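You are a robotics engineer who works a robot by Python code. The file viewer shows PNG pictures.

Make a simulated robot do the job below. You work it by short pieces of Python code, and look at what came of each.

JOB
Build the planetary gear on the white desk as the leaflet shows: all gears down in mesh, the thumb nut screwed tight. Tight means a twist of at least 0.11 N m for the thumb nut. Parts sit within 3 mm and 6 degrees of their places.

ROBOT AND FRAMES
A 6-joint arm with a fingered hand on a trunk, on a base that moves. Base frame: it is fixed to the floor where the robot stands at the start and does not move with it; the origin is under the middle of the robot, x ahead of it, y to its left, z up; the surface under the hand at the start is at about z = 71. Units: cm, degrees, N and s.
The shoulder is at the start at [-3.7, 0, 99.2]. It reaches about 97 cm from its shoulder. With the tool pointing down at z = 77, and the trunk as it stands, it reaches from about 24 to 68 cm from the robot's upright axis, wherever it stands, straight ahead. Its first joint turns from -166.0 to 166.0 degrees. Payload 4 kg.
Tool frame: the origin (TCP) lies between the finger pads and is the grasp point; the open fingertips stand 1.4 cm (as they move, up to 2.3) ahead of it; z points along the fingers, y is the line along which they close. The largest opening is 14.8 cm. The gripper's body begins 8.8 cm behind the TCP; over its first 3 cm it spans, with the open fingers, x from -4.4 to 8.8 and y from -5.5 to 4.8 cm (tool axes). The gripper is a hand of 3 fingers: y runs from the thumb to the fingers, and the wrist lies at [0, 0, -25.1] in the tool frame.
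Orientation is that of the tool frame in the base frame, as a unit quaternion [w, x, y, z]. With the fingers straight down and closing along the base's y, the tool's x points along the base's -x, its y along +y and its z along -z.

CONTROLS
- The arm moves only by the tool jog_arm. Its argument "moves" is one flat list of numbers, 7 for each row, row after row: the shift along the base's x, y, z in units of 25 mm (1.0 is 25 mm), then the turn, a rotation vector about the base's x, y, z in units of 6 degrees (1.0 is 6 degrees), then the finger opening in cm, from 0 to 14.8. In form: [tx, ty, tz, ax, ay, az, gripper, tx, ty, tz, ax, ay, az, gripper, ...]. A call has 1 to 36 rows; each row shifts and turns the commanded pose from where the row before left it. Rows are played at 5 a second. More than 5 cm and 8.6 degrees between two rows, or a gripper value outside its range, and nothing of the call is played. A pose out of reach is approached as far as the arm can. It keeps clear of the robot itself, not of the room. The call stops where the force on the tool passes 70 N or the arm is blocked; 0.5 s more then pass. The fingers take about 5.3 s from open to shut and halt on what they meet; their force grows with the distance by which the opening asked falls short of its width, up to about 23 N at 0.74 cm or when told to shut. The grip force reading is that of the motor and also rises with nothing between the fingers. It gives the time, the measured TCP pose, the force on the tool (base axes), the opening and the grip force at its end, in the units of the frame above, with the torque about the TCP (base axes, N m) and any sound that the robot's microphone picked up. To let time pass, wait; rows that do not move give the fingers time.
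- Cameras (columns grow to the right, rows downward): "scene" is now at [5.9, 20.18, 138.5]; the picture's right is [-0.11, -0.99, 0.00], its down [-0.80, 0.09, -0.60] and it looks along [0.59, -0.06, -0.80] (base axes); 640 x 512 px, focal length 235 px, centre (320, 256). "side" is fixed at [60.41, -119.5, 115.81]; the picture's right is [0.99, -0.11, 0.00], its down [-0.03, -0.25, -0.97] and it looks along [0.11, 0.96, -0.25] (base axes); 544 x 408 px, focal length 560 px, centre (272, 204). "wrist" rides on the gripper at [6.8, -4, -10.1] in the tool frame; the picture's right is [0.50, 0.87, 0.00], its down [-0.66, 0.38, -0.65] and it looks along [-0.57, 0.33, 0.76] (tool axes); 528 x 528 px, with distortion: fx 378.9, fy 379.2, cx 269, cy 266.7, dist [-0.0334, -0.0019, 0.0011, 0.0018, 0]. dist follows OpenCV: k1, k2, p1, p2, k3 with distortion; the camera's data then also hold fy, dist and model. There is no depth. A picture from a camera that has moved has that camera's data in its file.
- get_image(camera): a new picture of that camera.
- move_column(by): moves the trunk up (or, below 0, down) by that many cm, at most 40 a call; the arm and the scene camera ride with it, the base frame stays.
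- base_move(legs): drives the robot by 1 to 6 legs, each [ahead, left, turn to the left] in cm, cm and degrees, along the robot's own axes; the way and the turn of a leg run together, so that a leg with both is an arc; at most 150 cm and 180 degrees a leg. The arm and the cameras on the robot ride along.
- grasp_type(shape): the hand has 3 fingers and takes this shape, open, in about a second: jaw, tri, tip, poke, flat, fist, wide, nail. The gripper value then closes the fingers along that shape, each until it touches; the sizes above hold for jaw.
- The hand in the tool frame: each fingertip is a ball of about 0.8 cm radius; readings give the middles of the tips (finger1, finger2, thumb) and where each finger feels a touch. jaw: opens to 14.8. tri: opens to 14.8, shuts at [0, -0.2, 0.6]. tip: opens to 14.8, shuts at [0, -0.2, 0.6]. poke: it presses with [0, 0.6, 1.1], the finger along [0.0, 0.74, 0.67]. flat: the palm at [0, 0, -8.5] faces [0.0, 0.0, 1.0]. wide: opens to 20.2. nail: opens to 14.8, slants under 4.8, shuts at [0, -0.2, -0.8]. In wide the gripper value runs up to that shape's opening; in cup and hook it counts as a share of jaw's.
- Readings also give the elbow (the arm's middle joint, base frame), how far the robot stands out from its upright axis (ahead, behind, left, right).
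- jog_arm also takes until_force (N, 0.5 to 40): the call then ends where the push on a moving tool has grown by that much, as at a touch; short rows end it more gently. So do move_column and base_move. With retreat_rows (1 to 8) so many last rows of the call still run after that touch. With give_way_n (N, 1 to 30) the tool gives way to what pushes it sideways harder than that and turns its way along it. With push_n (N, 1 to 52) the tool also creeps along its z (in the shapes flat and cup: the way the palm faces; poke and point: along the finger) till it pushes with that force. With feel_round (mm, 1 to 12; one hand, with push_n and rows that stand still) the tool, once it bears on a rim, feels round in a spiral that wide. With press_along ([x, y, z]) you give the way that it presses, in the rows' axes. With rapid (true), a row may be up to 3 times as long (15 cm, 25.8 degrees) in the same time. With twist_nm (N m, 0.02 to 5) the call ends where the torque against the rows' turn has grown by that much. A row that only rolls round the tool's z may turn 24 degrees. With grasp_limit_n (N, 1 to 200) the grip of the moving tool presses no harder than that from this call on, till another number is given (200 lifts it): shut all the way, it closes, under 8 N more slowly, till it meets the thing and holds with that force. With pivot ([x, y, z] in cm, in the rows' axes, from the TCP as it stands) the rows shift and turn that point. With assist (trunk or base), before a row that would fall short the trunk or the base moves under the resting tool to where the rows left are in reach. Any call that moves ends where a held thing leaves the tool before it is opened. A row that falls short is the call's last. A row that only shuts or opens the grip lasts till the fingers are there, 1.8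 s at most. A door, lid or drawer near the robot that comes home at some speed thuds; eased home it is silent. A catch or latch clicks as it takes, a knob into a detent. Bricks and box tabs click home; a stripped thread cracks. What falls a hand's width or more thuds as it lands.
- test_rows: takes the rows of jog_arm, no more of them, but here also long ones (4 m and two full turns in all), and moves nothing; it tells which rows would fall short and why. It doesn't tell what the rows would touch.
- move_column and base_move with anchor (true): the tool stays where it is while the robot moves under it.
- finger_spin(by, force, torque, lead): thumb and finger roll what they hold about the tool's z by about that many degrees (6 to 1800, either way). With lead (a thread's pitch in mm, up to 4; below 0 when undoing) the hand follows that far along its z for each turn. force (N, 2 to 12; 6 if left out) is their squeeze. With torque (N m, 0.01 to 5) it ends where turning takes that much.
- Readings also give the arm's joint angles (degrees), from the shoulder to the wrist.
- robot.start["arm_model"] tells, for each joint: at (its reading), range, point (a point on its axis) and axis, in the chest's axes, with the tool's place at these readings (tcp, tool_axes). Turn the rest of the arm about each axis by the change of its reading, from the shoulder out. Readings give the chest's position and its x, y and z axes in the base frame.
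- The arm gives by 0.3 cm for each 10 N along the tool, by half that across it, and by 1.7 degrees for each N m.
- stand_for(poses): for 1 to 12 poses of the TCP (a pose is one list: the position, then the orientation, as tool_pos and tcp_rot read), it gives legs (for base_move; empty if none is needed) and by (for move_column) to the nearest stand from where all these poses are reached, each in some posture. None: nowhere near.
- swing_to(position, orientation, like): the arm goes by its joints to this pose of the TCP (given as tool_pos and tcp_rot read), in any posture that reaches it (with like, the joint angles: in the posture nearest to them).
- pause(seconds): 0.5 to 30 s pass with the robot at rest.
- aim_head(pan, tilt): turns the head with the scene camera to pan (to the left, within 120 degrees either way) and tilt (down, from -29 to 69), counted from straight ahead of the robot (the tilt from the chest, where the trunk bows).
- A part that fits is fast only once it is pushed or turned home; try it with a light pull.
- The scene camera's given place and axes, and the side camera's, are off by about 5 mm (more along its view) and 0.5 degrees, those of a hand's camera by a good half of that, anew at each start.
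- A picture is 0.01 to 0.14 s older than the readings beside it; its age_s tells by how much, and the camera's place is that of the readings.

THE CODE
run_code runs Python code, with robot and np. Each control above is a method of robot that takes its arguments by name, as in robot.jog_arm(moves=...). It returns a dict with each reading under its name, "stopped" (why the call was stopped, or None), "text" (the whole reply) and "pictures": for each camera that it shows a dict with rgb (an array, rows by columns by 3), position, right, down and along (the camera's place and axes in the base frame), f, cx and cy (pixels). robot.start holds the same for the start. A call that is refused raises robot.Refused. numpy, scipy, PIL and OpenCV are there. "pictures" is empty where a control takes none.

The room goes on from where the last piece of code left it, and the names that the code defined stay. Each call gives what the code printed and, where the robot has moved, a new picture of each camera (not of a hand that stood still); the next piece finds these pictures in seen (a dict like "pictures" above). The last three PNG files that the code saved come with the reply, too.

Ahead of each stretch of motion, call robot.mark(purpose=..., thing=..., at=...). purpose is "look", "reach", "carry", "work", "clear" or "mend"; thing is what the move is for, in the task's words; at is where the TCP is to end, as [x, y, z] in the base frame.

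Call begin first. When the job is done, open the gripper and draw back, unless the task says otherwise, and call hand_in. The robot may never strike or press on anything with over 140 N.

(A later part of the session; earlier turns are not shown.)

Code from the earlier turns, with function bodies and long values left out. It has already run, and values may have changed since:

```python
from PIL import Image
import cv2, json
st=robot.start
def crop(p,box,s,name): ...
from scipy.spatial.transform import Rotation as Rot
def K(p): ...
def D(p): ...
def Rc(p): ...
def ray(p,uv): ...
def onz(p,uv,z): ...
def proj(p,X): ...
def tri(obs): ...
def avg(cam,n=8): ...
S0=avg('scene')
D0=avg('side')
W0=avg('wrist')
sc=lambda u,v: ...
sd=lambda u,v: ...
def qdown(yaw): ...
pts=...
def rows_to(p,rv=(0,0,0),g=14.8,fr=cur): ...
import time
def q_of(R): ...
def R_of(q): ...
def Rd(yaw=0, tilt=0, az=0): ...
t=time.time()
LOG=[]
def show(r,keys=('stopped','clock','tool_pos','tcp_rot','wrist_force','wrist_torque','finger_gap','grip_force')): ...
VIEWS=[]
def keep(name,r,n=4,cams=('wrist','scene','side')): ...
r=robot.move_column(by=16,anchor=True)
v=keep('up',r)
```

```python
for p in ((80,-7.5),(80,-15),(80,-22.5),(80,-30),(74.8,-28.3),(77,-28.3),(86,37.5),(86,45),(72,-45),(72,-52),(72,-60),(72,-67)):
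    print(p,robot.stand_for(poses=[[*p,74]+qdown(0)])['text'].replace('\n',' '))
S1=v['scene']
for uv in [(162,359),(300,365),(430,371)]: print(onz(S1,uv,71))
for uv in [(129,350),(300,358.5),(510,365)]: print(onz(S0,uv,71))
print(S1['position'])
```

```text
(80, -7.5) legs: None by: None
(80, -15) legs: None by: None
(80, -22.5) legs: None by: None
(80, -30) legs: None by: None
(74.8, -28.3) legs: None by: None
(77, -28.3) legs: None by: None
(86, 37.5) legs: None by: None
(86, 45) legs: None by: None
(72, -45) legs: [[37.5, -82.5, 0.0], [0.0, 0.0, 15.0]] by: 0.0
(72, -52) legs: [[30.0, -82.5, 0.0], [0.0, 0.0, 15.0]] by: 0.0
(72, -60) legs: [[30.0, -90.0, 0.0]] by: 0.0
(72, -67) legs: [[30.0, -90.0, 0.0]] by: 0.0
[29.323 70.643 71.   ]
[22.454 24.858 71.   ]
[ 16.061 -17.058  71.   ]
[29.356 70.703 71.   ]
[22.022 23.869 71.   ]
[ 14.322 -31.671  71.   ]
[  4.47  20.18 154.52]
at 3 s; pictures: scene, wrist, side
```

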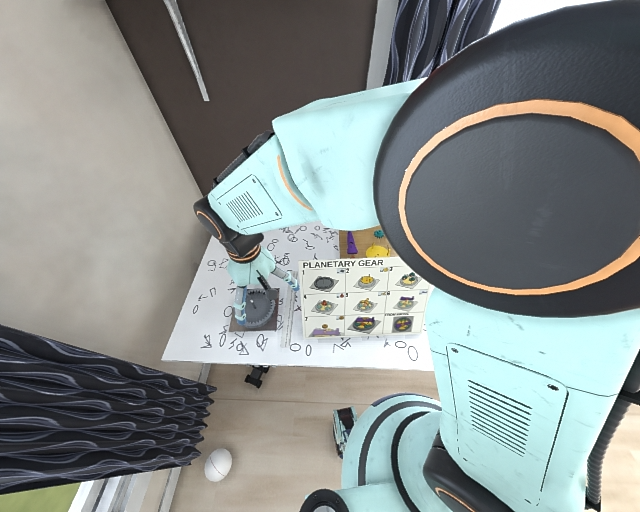

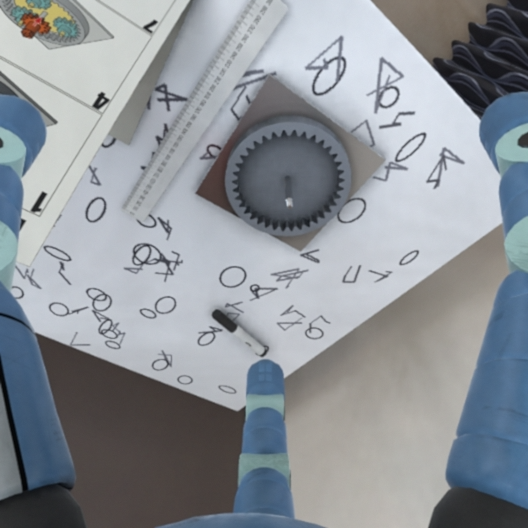

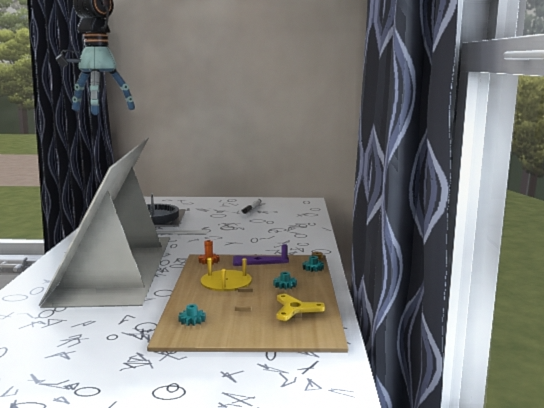

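```python
r=robot.base_move(legs=[[15.8,2.3,-8.4]]); show(r)
v=keep('base',r)
cur=np.array(r['tool_pos'])
for k,p in pts.items():
    t=robot.test_rows(moves=rows_to(p,fr=cur)); print(k,'|',t['text'].split('\n')[0])
```

```text
clock: 5.0
tool_pos: [52.99, 27.62, 104.6]
tcp_rot: [-0.001, 0.072, 0.997, -0.001]
wrist_force: [0.7, 0.5, -0.3]
wrist_torque: [0.0, -0.01, 0.0]
finger_gap: 14.79
grip_force: 0.0
shape: jaw
fingertips: [[7.14, 4.05, 0.54], [-7.12, 4.09, 0.64], [0.0, -8.2, 0.65]]
joint angles: [-43.9, 17.6, 0.0, 107.6, -5.1, 50.7, -43.0]
elbow: [29.96, 9.77, 148.36]
trunk travel left (down, up): [-29.9, 1.8]
robot x, y, heading: [15.95, 1.16, -8.2]
stands out: [41.0, 26.0, 37.4, 26.0]
chest position: [11.41, 1.71, 115.49]
chest axes: [[0.9848, -0.1426, -0.0995], [0.1433, 0.9897, 0.0001], [0.0985, -0.0143, 0.995]]
head pan, tilt: [-6.2, 53.4]
A | every row is in reach
B | every row is in reach
nut | every row is in reach
spider | every row is in reach
crank | every row is in reach
sun | every row is in reach
carrier | every row is in reach
C | every row is in reach
ring | every row is in reach
ringup | every row is in reach
at 5 s; pictures: scene, wrist, side
```

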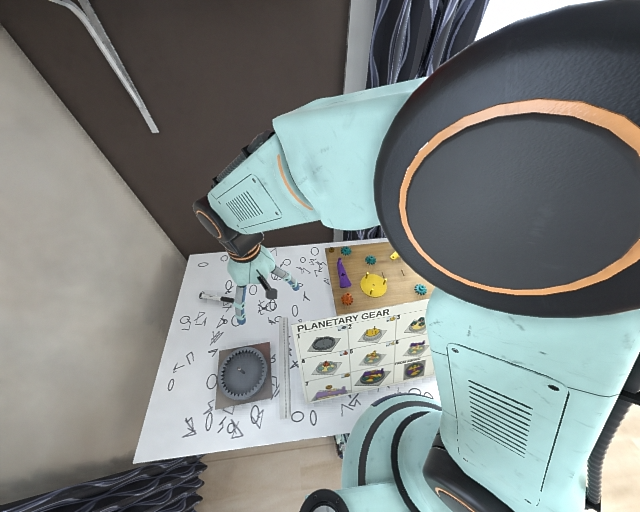

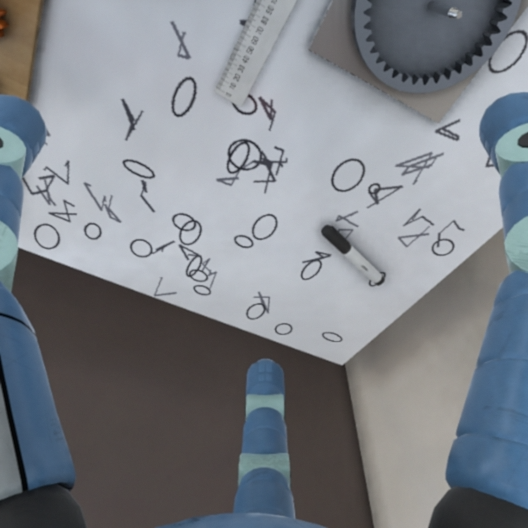

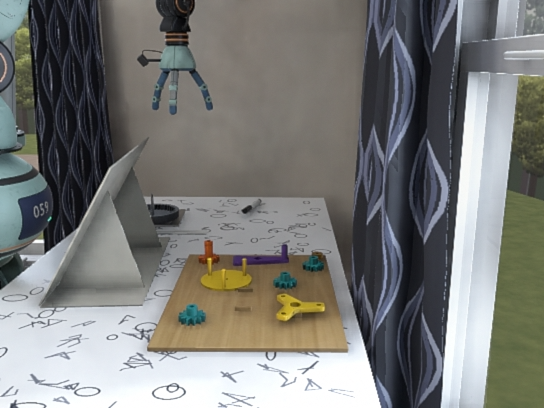

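```python
S2=avg('scene',10); D2=avg('side',10); VIEWS[-1]['scene']=S2; VIEWS[-1]['side']=D2
crop(S2,(320,235,440,320),10,'a.png')
crop(D2,(185,230,305,305),10,'b.png')
crop(S2,(285,300,440,410),8,'c.png')
```

```text
at 5 s; pictures: a.png, b.png, c.png
```

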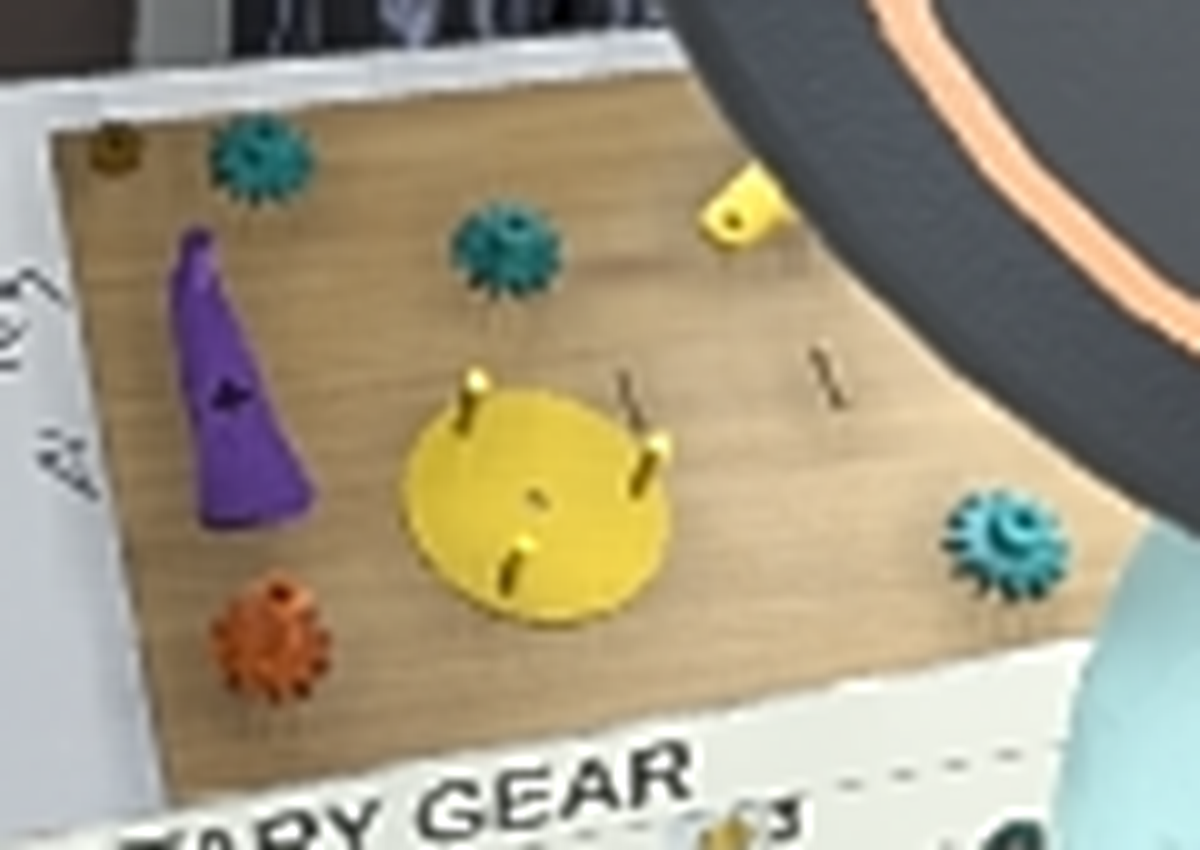

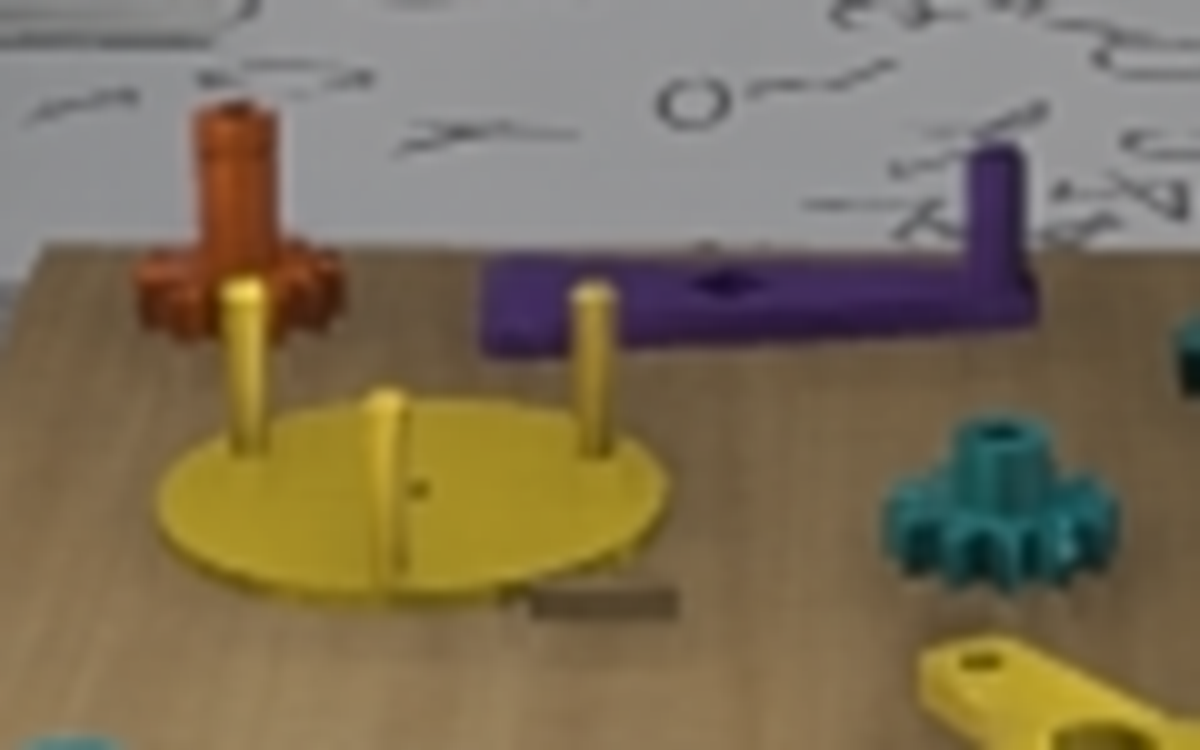

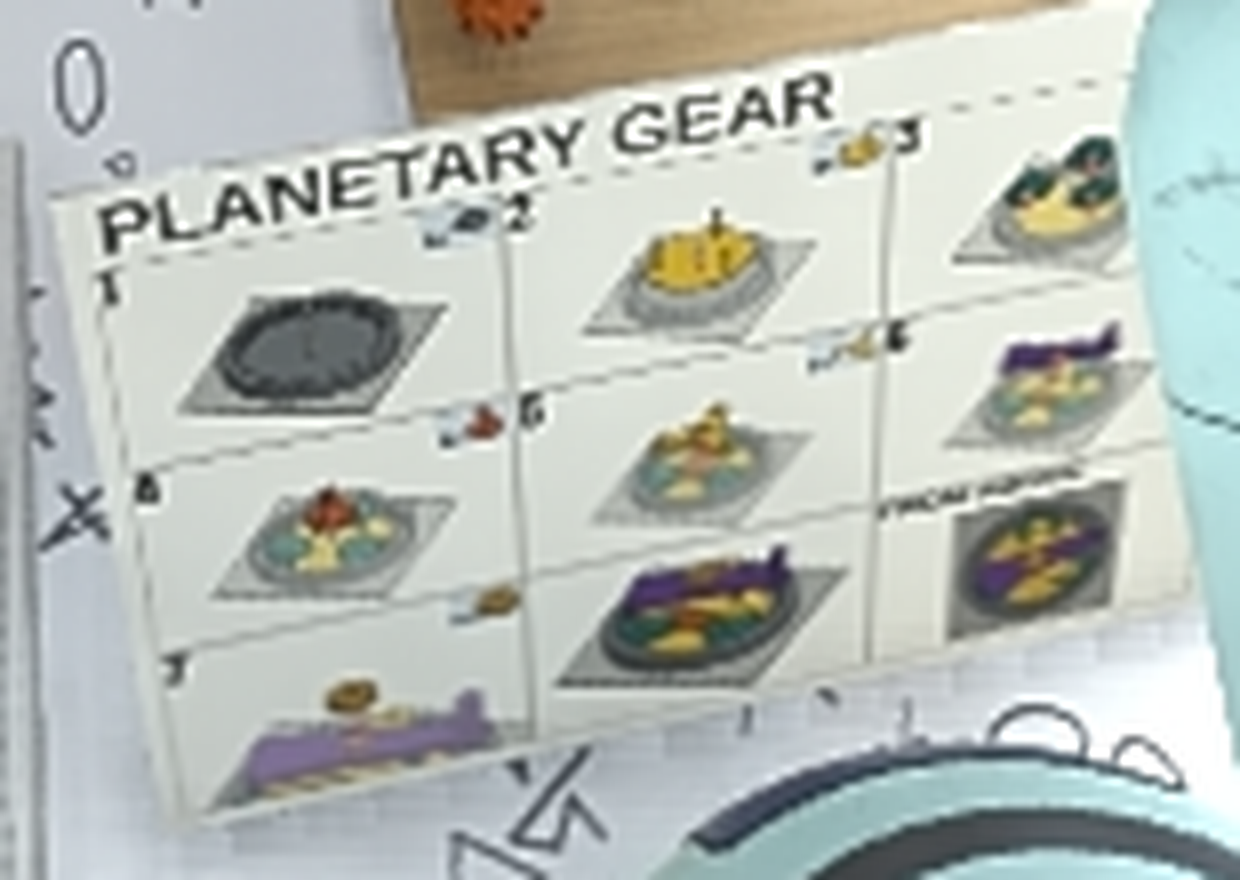

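```python
sa=lambda u,v:(320+u/10-.5,235+v/10-.5)
sb=lambda u,v:(185+u/10-.5,230+v/10-.5)
T={}
for n,a,b in [('pin1',(476,377),(593,290)),('pin2',(657,440),(384,397)),('pin3',(525,544),(241,287)),('hole',(537,497),(414,489)),
              ('pin1b',(463,430),(596,452)),('pin2b',(636,493),(390,570)),('pin3b',(507,590),(248,450)),('suntop',(281,592),(236,108)),('crankhole',(230,396),(724,283)),('knob',(197,238),(995,150)),('B',(516,223),(998,431))]:
    T[n],e=tri([(S2,sa(*a)),(D2,sb(*b))]); print(n,T[n],e)
for n,a,b in [('A',(266,131),(918,385)),('C',(1021,520),(310,631)),('nut',(117,142),(936,365))]:
    T[n],e=tri([(S2,sa(*a)),(D2,sd(*b))]); print(n,T[n],e)
c=(T['pin1']+T['pin2']+T['pin3'])/3
for n in ('pin1','pin2','pin3'):
    d=T[n]-c; print(n,np.hypot(*d[:2]),np.degrees(np.arctan2(d[1],d[0])))
print(c)
W2=VIEWS[-1]['wrist']
crop(W2,(300,0,528,140),5,'a.png')
crop(S2,(205,330,285,420),10,'b.png')
crop(D2,(125,0,235,125),8,'c.png')
```

```text
pin1 [ 67.005 -10.029  76.23 ] [array([0.3, 0.8]), array([ 1.4, -0.8])]
pin2 [ 62.545 -15.774  76.239] [array([0.3, 0.8]), array([ 1.5, -0.8])]
pin3 [59.689 -9.122 76.193] [array([0.2, 0.6]), array([ 1. , -0.5])]
hole [ 63.15  -11.727  72.643] [array([0.3, 0.7]), array([ 1.2, -0.6])]
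pin1b [ 66.921 -10.015  72.587] [array([0.2, 0.5]), array([ 0.9, -0.5])]
pin2b [ 62.483 -15.689  72.507] [array([0.2, 0.5]), array([ 0.9, -0.5])]
pin3b [59.708 -9.062 72.554] [array([0.2, 0.5]), array([ 0.9, -0.4])]
suntop [59.659  0.607 76.95 ] [array([0.3, 0.7]), array([ 1.1, -0.6])]
crankhole [70.439 -1.19  73.072] [array([0.3, 0.7]), array([ 1.2, -0.8])]
knob [76.458 -1.416 76.041] [array([0.2, 0.6]), array([ 1. , -0.7])]
B [ 74.731 -15.063  74.727] [array([0.2, 0.6]), array([ 1.1, -0.7])]
A [82.135 -6.392 74.742] [array([0.1, 0.5]), array([ 0.9, -0.7])]
C [ 56.645 -28.704  74.618] [array([0.3, 0.5]), array([ 1.1, -0.5])]
nut [84.122 -0.277 73.456] [array([0.1, 0.5]), array([ 0.9, -0.7])]
pin1 4.243559897537914 22.335482340869106
pin2 4.16655941799418 -97.37043833211042
pin3 4.224262123172119 143.38568977426405
[ 63.08  -11.642  76.221]
at 5 s; pictures: a.png, b.png, c.png
```

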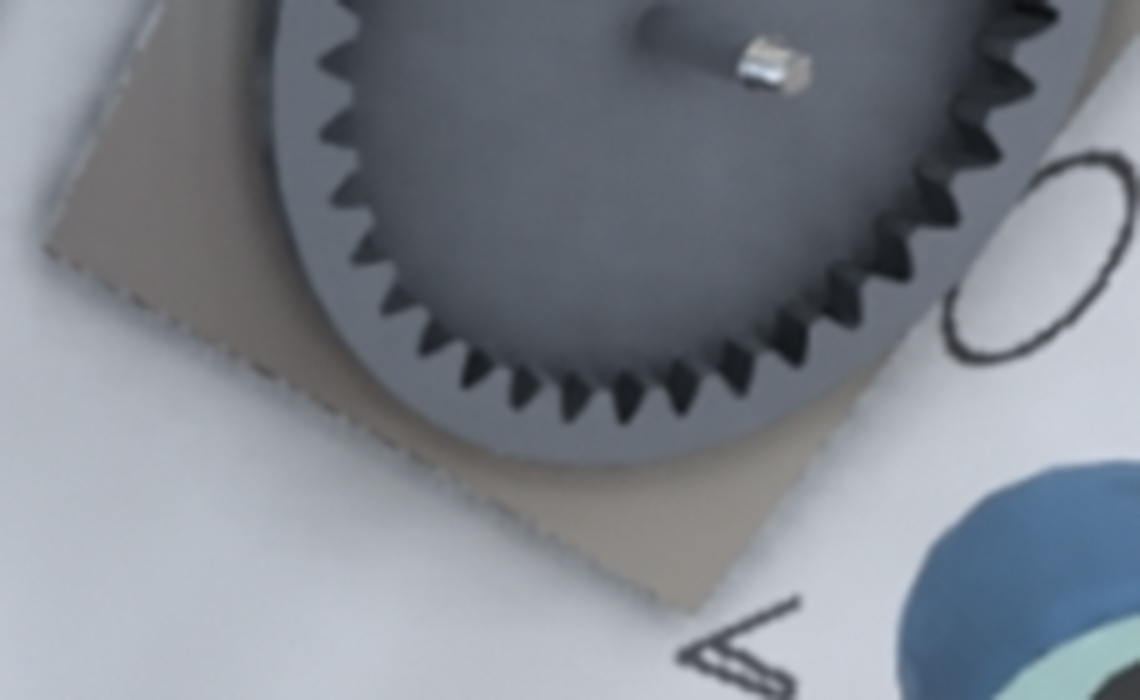

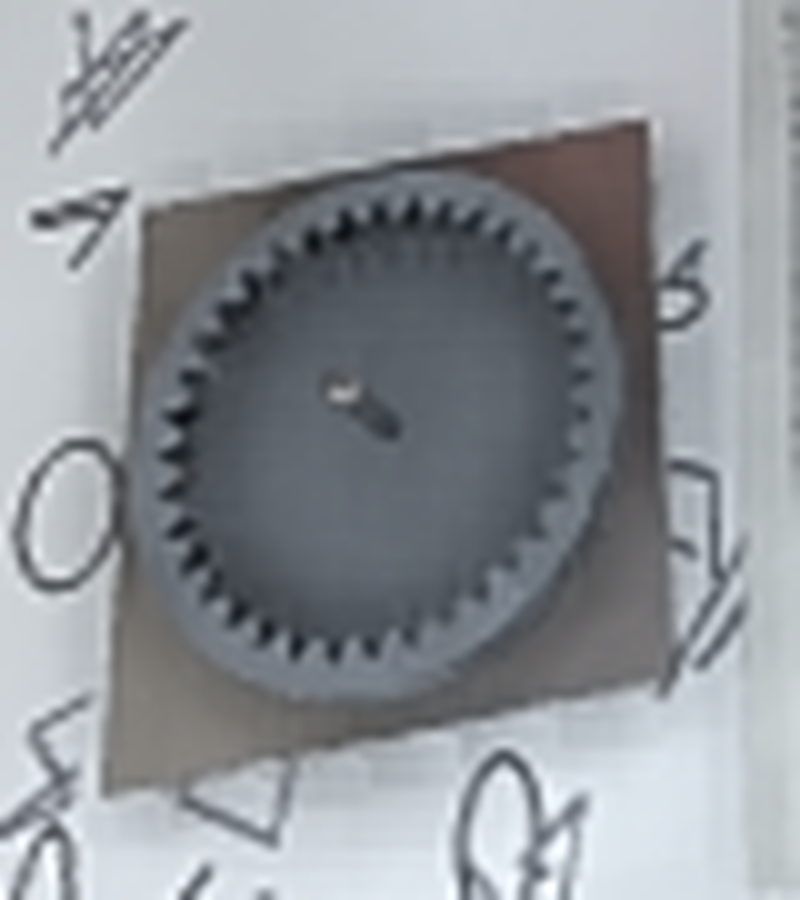

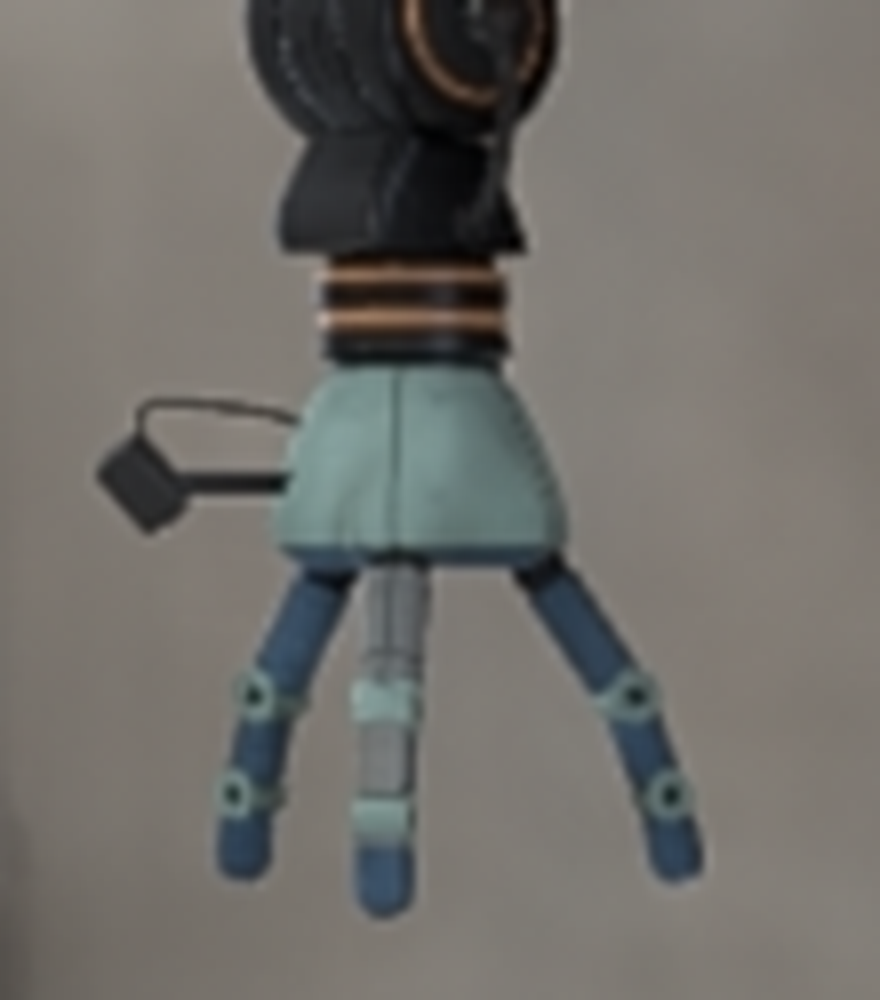

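```python
def rect(p,src,size=(1500,1000),m=100):
    dst=np.float32([[m,m],[size[0]-m,m],[size[0]-m,size[1]-m],[m,size[1]-m]])
    H=cv2.getPerspectiveTransform(np.float32(src),dst)
    return cv2.warpPerspective(p['rgb'],H,size,flags=cv2.INTER_CUBIC),H
I0,H0=rect(S0,[sc(80,322),sc(1048,290),sc(928,808),sc(113,836)])
# grid crossings as seeds for the other views
g0=np.float32([sc(398,497),sc(703,486),sc(681,661),sc(392,671)])
gd=cv2.perspectiveTransform(g0[None],H0)[0]
s2=lambda u,v:(285+u/8-.5,300+v/8-.5)
H2=cv2.getPerspectiveTransform(np.float32([s2(516,395),s2(880,322),s2(874,503),s2(526,568)]),gd)
I2=cv2.warpPerspective(S2['rgb'],H2,(1500,1000),flags=cv2.INTER_CUBIC)
Image.fromarray(I0).save('a.png'); Image.fromarray(np.hstack([I0[600:930,950:1420],I2[600:930,950:1420]])).resize((1410,495)).save('b.png')
crop(W0,(0,0,200,270),4,'c.png')
```

```text
at 5 s; pictures: a.png, b.png, c.png
```

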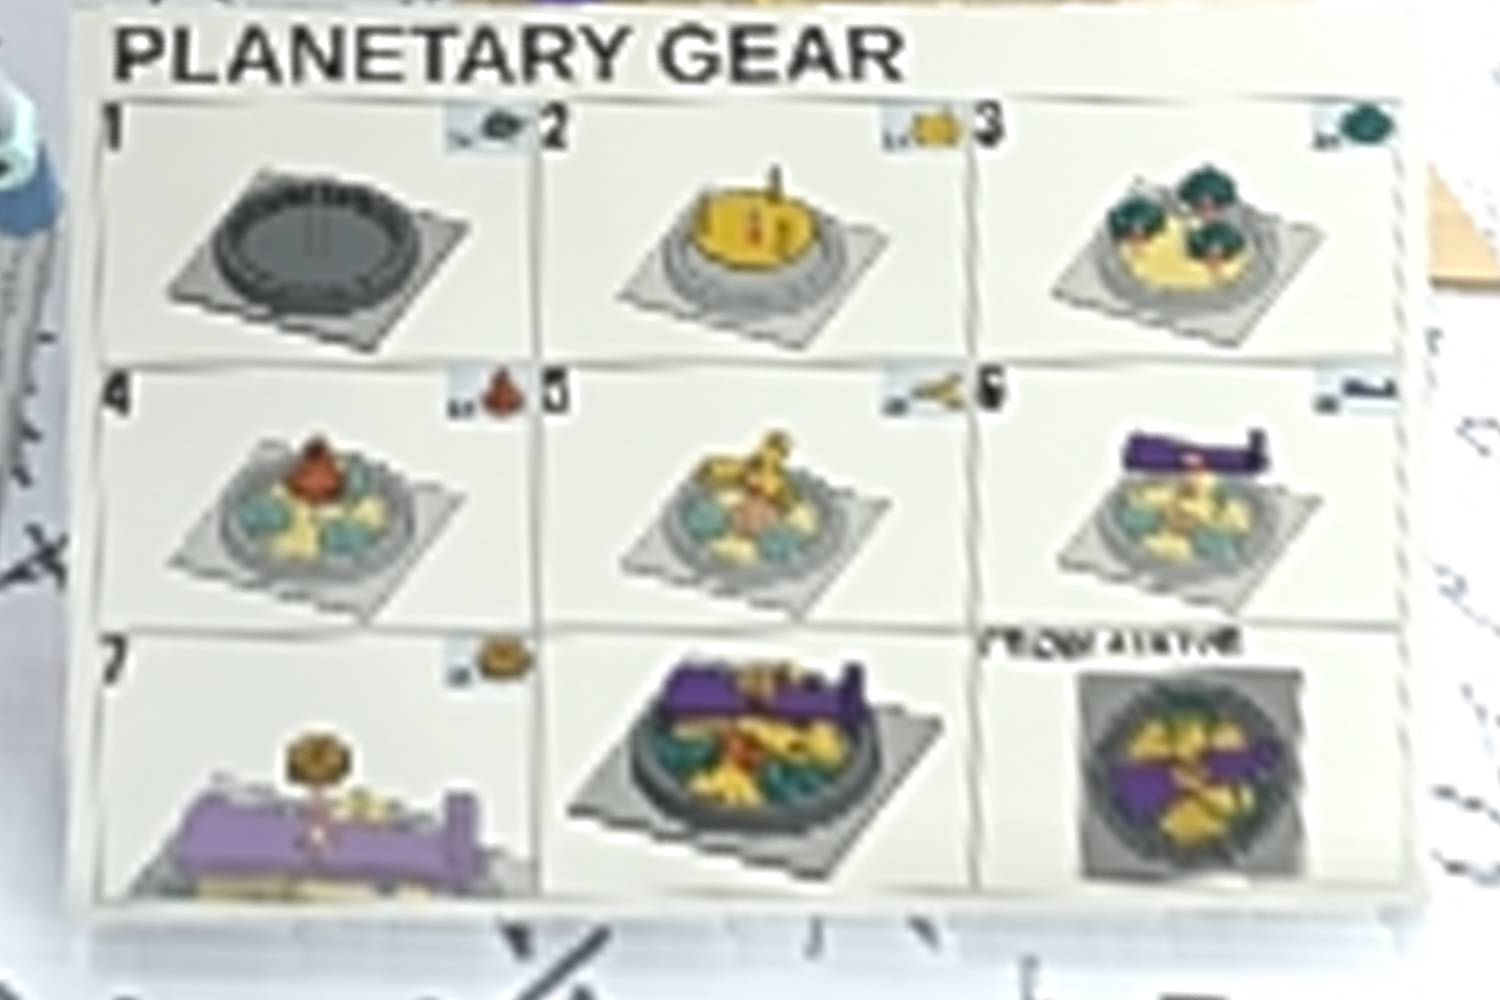

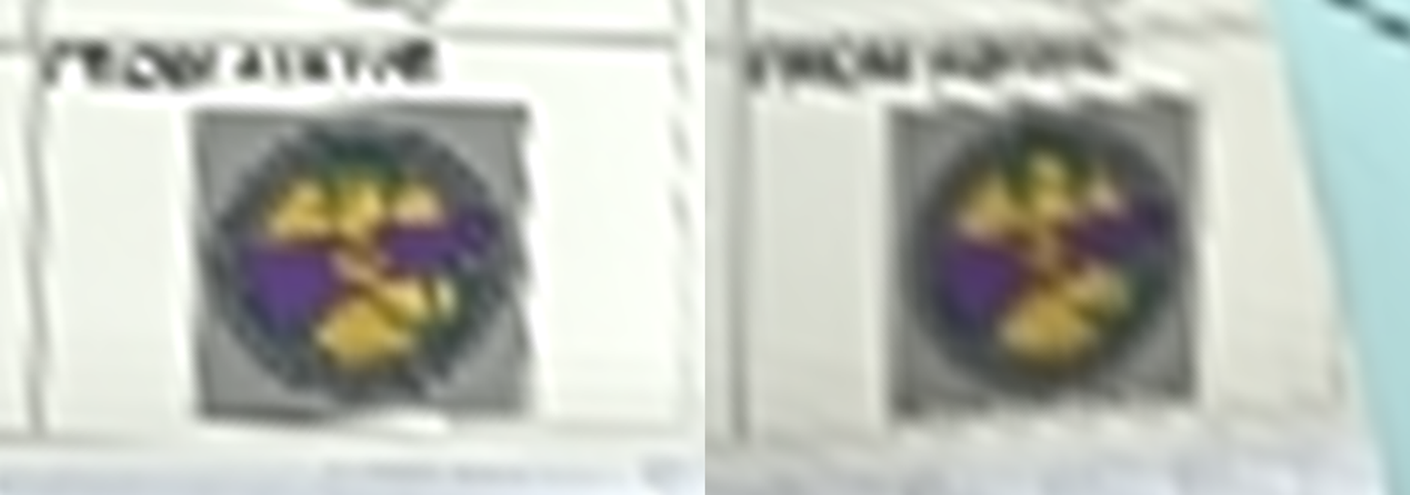

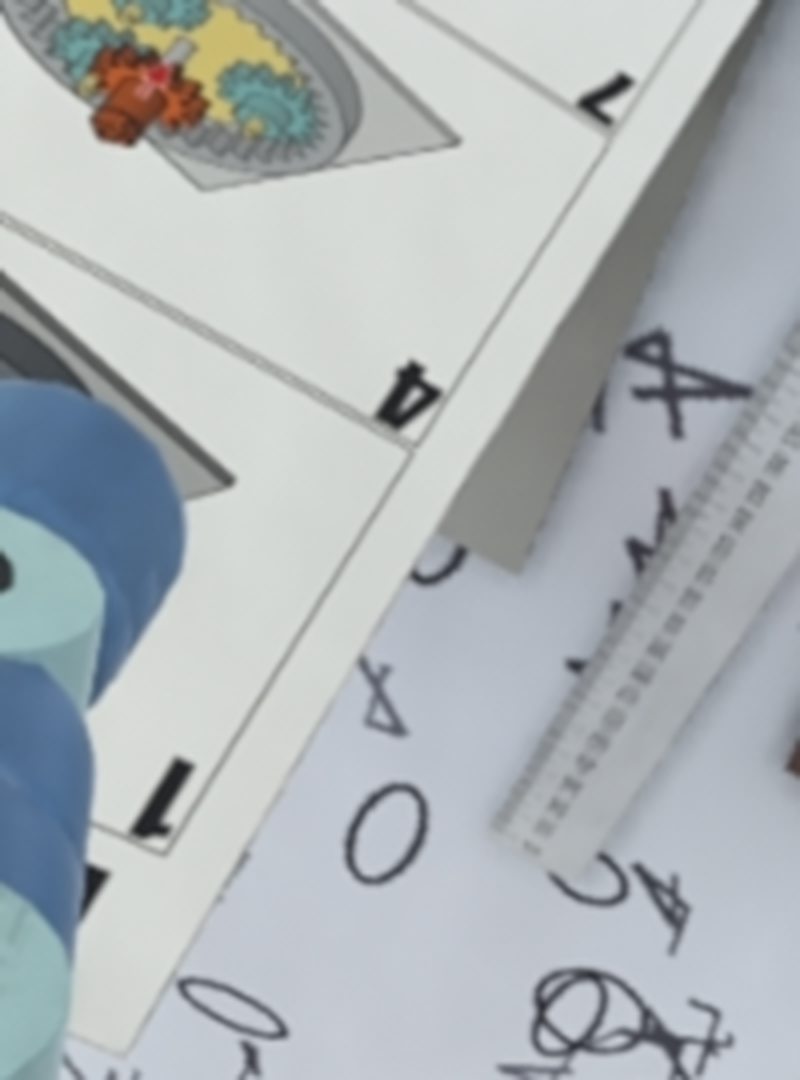

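```python
from scipy.interpolate import CubicSpline, PchipInterpolator
from scipy.spatial.transform import Slerp
LAST=r
def pose(r=None):
    r=r or LAST
    return np.array(r['tool_pos'],float),R_of(r['tcp_rot'])
def yaw_of(R):
    y=R.apply([0,1,0]); return np.degrees(np.arctan2(-y[0],y[1]))
def bez(P,t):
    P=[np.array(p,float)[None] for p in P]; t=np.array(t)[:,None]
    while len(P)>1: P=[(1-t)*a+t*b for a,b in zip(P[:-1],P[1:])]
    return P[0]
def rounded(W,rad):
    W=[np.array(w,float) for w in W]; out=[W[0][None]]
    if np.isscalar(rad): rad=[rad]*(len(W)-2)
    for i in range(1,len(W)-1):
        a,b,c=W[i-1],W[i],W[i+1]; la=np.linalg.norm(a-b); lc=np.linalg.norm(c-b)
        ra=min(rad[i-1],la*.5); rc=min(rad[i-1],lc*.5)
        out.append(bez([b+(a-b)/la*ra,b,b+(c-b)/lc*rc],np.linspace(0,1,30)))
    out.append(W[-1][None]); return np.vstack(out)
def plan(W,R1,g,vmax=4.0,wmax=6.5,rad=10,acc=1.0,rwin=(0,1),gwin=(0,.3),g0=None,p0=None,R0=None,dyaw=None):
    if p0 is None: p0,R0=pose()
    C=rounded([p0]+list(W),rad); s=np.r_[0,np.cumsum(np.linalg.norm(np.diff(C,axis=0),axis=1))]; L=max(s[-1],1e-6)
    rv=(R1*R0.inv()).as_rotvec(degrees=True); ang=np.linalg.norm(rv)
    n=max(2,int(np.ceil(L/vmax+vmax/acc)) if L>vmax**2/acc else int(np.ceil(2*np.sqrt(L/acc))))
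    while True:
        k=np.arange(n)+.5; na=max(min(vmax/acc,n/2),.5); w=np.minimum(1,np.minimum(k,n-k)/na); u=np.r_[0,np.cumsum(w)]/w.sum()
        x=np.clip((u-rwin[0])/(rwin[1]-rwin[0]),0,1); ur=x if rwin==(0,1) else .5*x+.5*x*x*(3-2*x)
        if np.diff(ur).max()*ang<=wmax and np.diff(u).max()*L<=vmax*1.05: break
        n+=1
    Pn=np.c_[[np.interp(u*s[-1],s,C[:,i]) for i in range(3)]].T
    if g0 is None: gs=np.full(n,g)
    else: gs=g0+(g-g0)*np.clip((u[1:]-gwin[0])/(gwin[1]-gwin[0]),0,1)
    rows=np.c_[np.diff(Pn,axis=0)/2.5,np.diff(ur)[:,None]*rv/6,gs]
    return rows,Pn
def jog(rows,quiet=False,**kw):
    global LAST
    rows=np.array(rows,float).reshape(-1,7)
    assert len(rows)<=36,len(rows)
    r=robot.jog_arm(moves=[float(x) for x in rows.ravel()],**kw); LAST=r
    LOG.append({k:x for k,x in r.items() if k!='pictures'})
    if not quiet: brief(r)
    return r
def brief(r):
    skip=('elbow','trunk','robot x','stands','chest','head','shape')
    print(' | '.join(l for l in r['text'].split('\n') if not l.startswith(skip)))
robot.mark(purpose='reach',thing='yellow carrier with three pins',at=[63.1,-11.7,75.5])
rows,Pn=plan([(61,16,102),(63.1,-11.7,96),(63.1,-11.7,87)],Rd(-7.2),12.0,rad=12)
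print(len(rows)); print(robot.test_rows(moves=list(rows.ravel()))['text'])
r=jog(rows); v=keep('car_hi',r)
crop(v['wrist'],(0,0,528,528),2,'a.png')
```

```text
17
every row is in reach
fingertips at the last pose, as now bent (base frame): [[56.6, -6.7, 86.3], [70.7, -8.5, 86.3], [62.1, -19.8, 86.2]]
clock: 8.9 | tool_pos: [63.18, -11.55, 86.91] | tcp_rot: [0.002, 0.062, 0.998, 0.002] | wrist_force: [0.0, 0.6, -0.2] | wrist_torque: [-0.01, -0.01, 0.0] | finger_gap: 11.84 | grip_force: 0.0 | fingertips: [[5.92, 3.37, 0.59], [-5.99, 3.44, 0.57], [0.01, -6.8, 0.58]] | joint angles: [6.9, 38.5, 0.0, 104.0, 1.9, 31.5, -99.6] | joints allow a turn about the tool's z of: [270.0, -70.0]
at 9 s; pictures: scene, wrist, side, a.png
```

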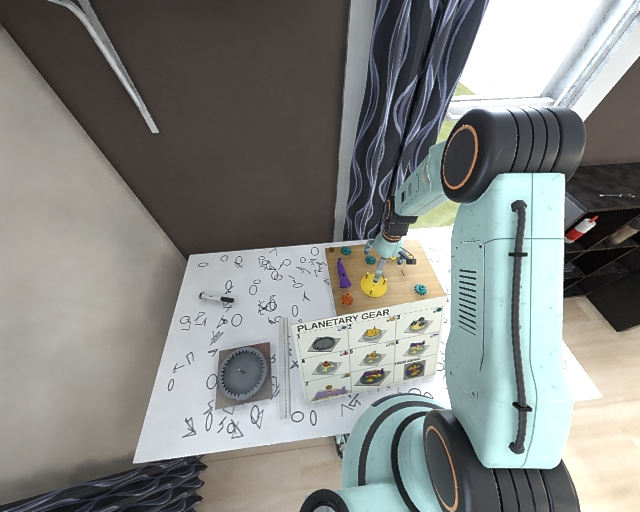

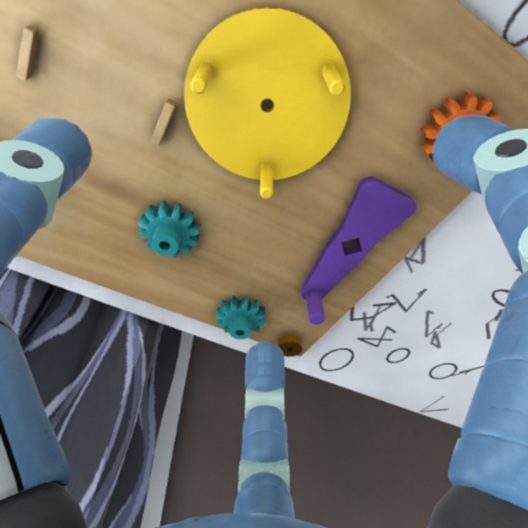

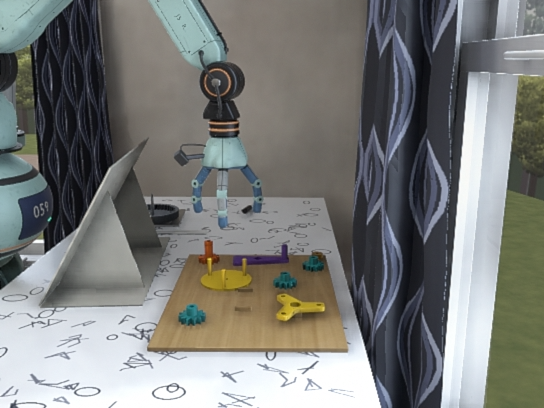

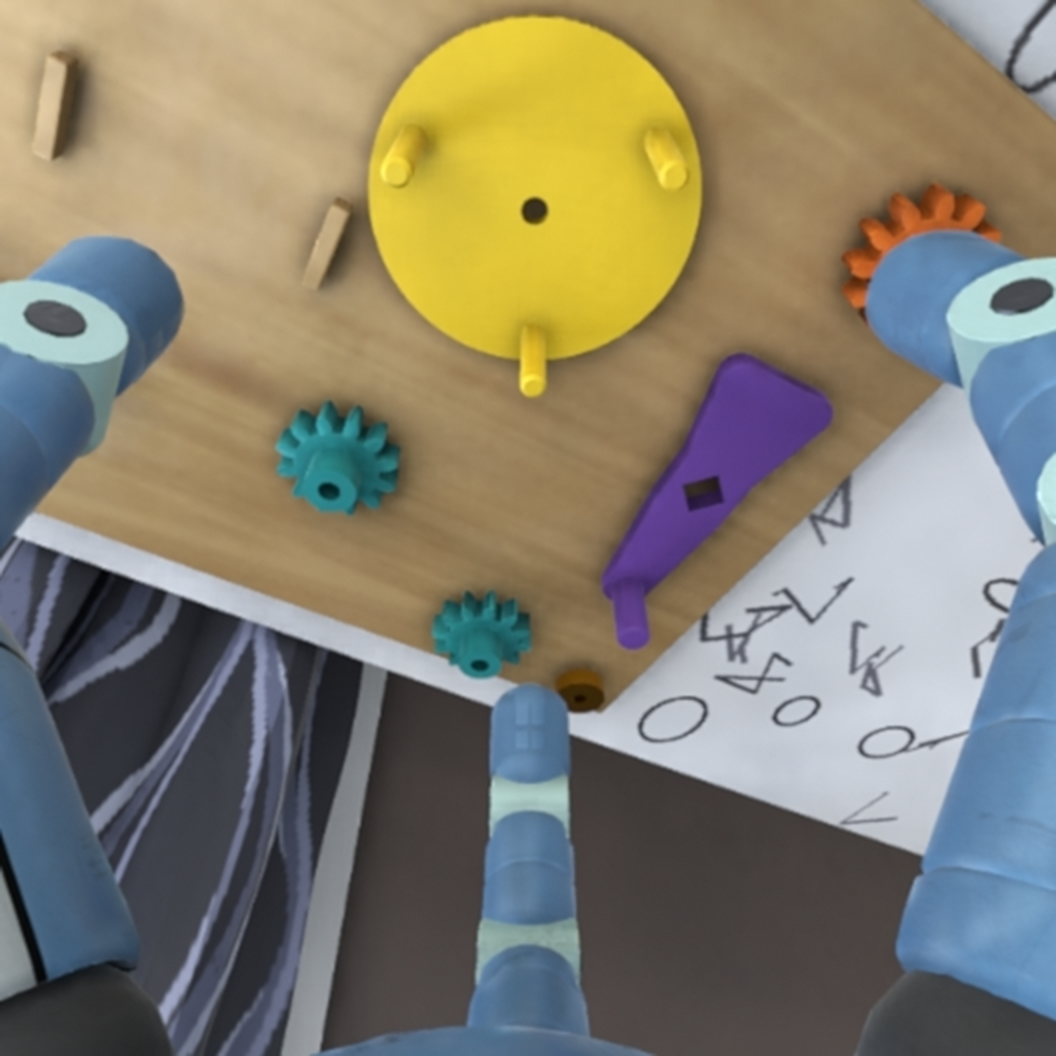

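```python
from scipy.ndimage import map_coordinates, gaussian_filter
V={v['name']:v for v in VIEWS}
for v in VIEWS:
    p,R=pose(v['r']); w=v['wrist']
    print(v['name'],R.inv().apply(w['position']-p),R.inv().apply(w['along']),R.inv().apply(w['right']))
CAL=np.zeros(6)
def ortho(M):
    U,_,Vt=np.linalg.svd(M); return U@Vt
def cam(p,cal=None,dv=None):
    cal=CAL if cal is None else cal
    q=dict(p); M=p.get('M0')
    if M is None: M=p['M0']=ortho(Rc(p))
    pos=p['position']+cal[:3]@M
    M2=Rot.from_rotvec(cal[3:6],degrees=True).as_matrix()@M
    if dv is not None:
        pos=pos+dv[:3]; M2=M2@Rot.from_rotvec(dv[3:6],degrees=True).as_matrix().T
    q['position']=pos; q['right'],q['down'],q['along']=M2
    return q
def topview(c,z,x0,x1,y0,y1,res=.05,interp=cv2.INTER_CUBIC,img=None):
    xs=np.arange(x1,x0,-res); ys=np.arange(y1,y0,-res)   # up = +x, left = +y
    X,Y=np.meshgrid(xs,ys,indexing='ij'); Pw=np.c_[X.ravel(),Y.ravel(),np.full(X.size,z)]
    uv=proj(c,Pw); cc=(Pw-c['position'])@Rc(c).T
    uv[(cc[:,2]<1)|(np.hypot(cc[:,0],cc[:,1])>1.9*cc[:,2])]=-100
    m=uv.reshape(*X.shape,2).astype(np.float32)
    return cv2.remap(c['rgb'] if img is None else img,m[...,0],m[...,1],interp),m
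ims=[topview(cam(V[n]['wrist']),71,35,100,-5,70,.1)[0] for n in ('start','base','car_hi')]
Image.fromarray(np.dstack([i[...,1] for i in ims])).resize((1125,975)).save('a.png')
Wc=V['car_hi']['wrist']
crop(Wc,(170,0,370,210),5,'b.png')
```

```text
start [  6.872  -3.854 -10.09 ] [-0.565  0.328  0.757] [0.502 0.865 0.001]
up [  6.792  -3.924 -10.2  ] [-0.566  0.326  0.757] [0.501 0.866 0.002]
base [ 6.894 -3.889 -9.999] [-0.567  0.329  0.755] [ 0.501  0.866 -0.001]
car_hi [ 6.853 -3.941 -9.993] [-0.565  0.327  0.757] [0.501 0.865 0.   ]
at 9 s; pictures: a.png, b.png
```

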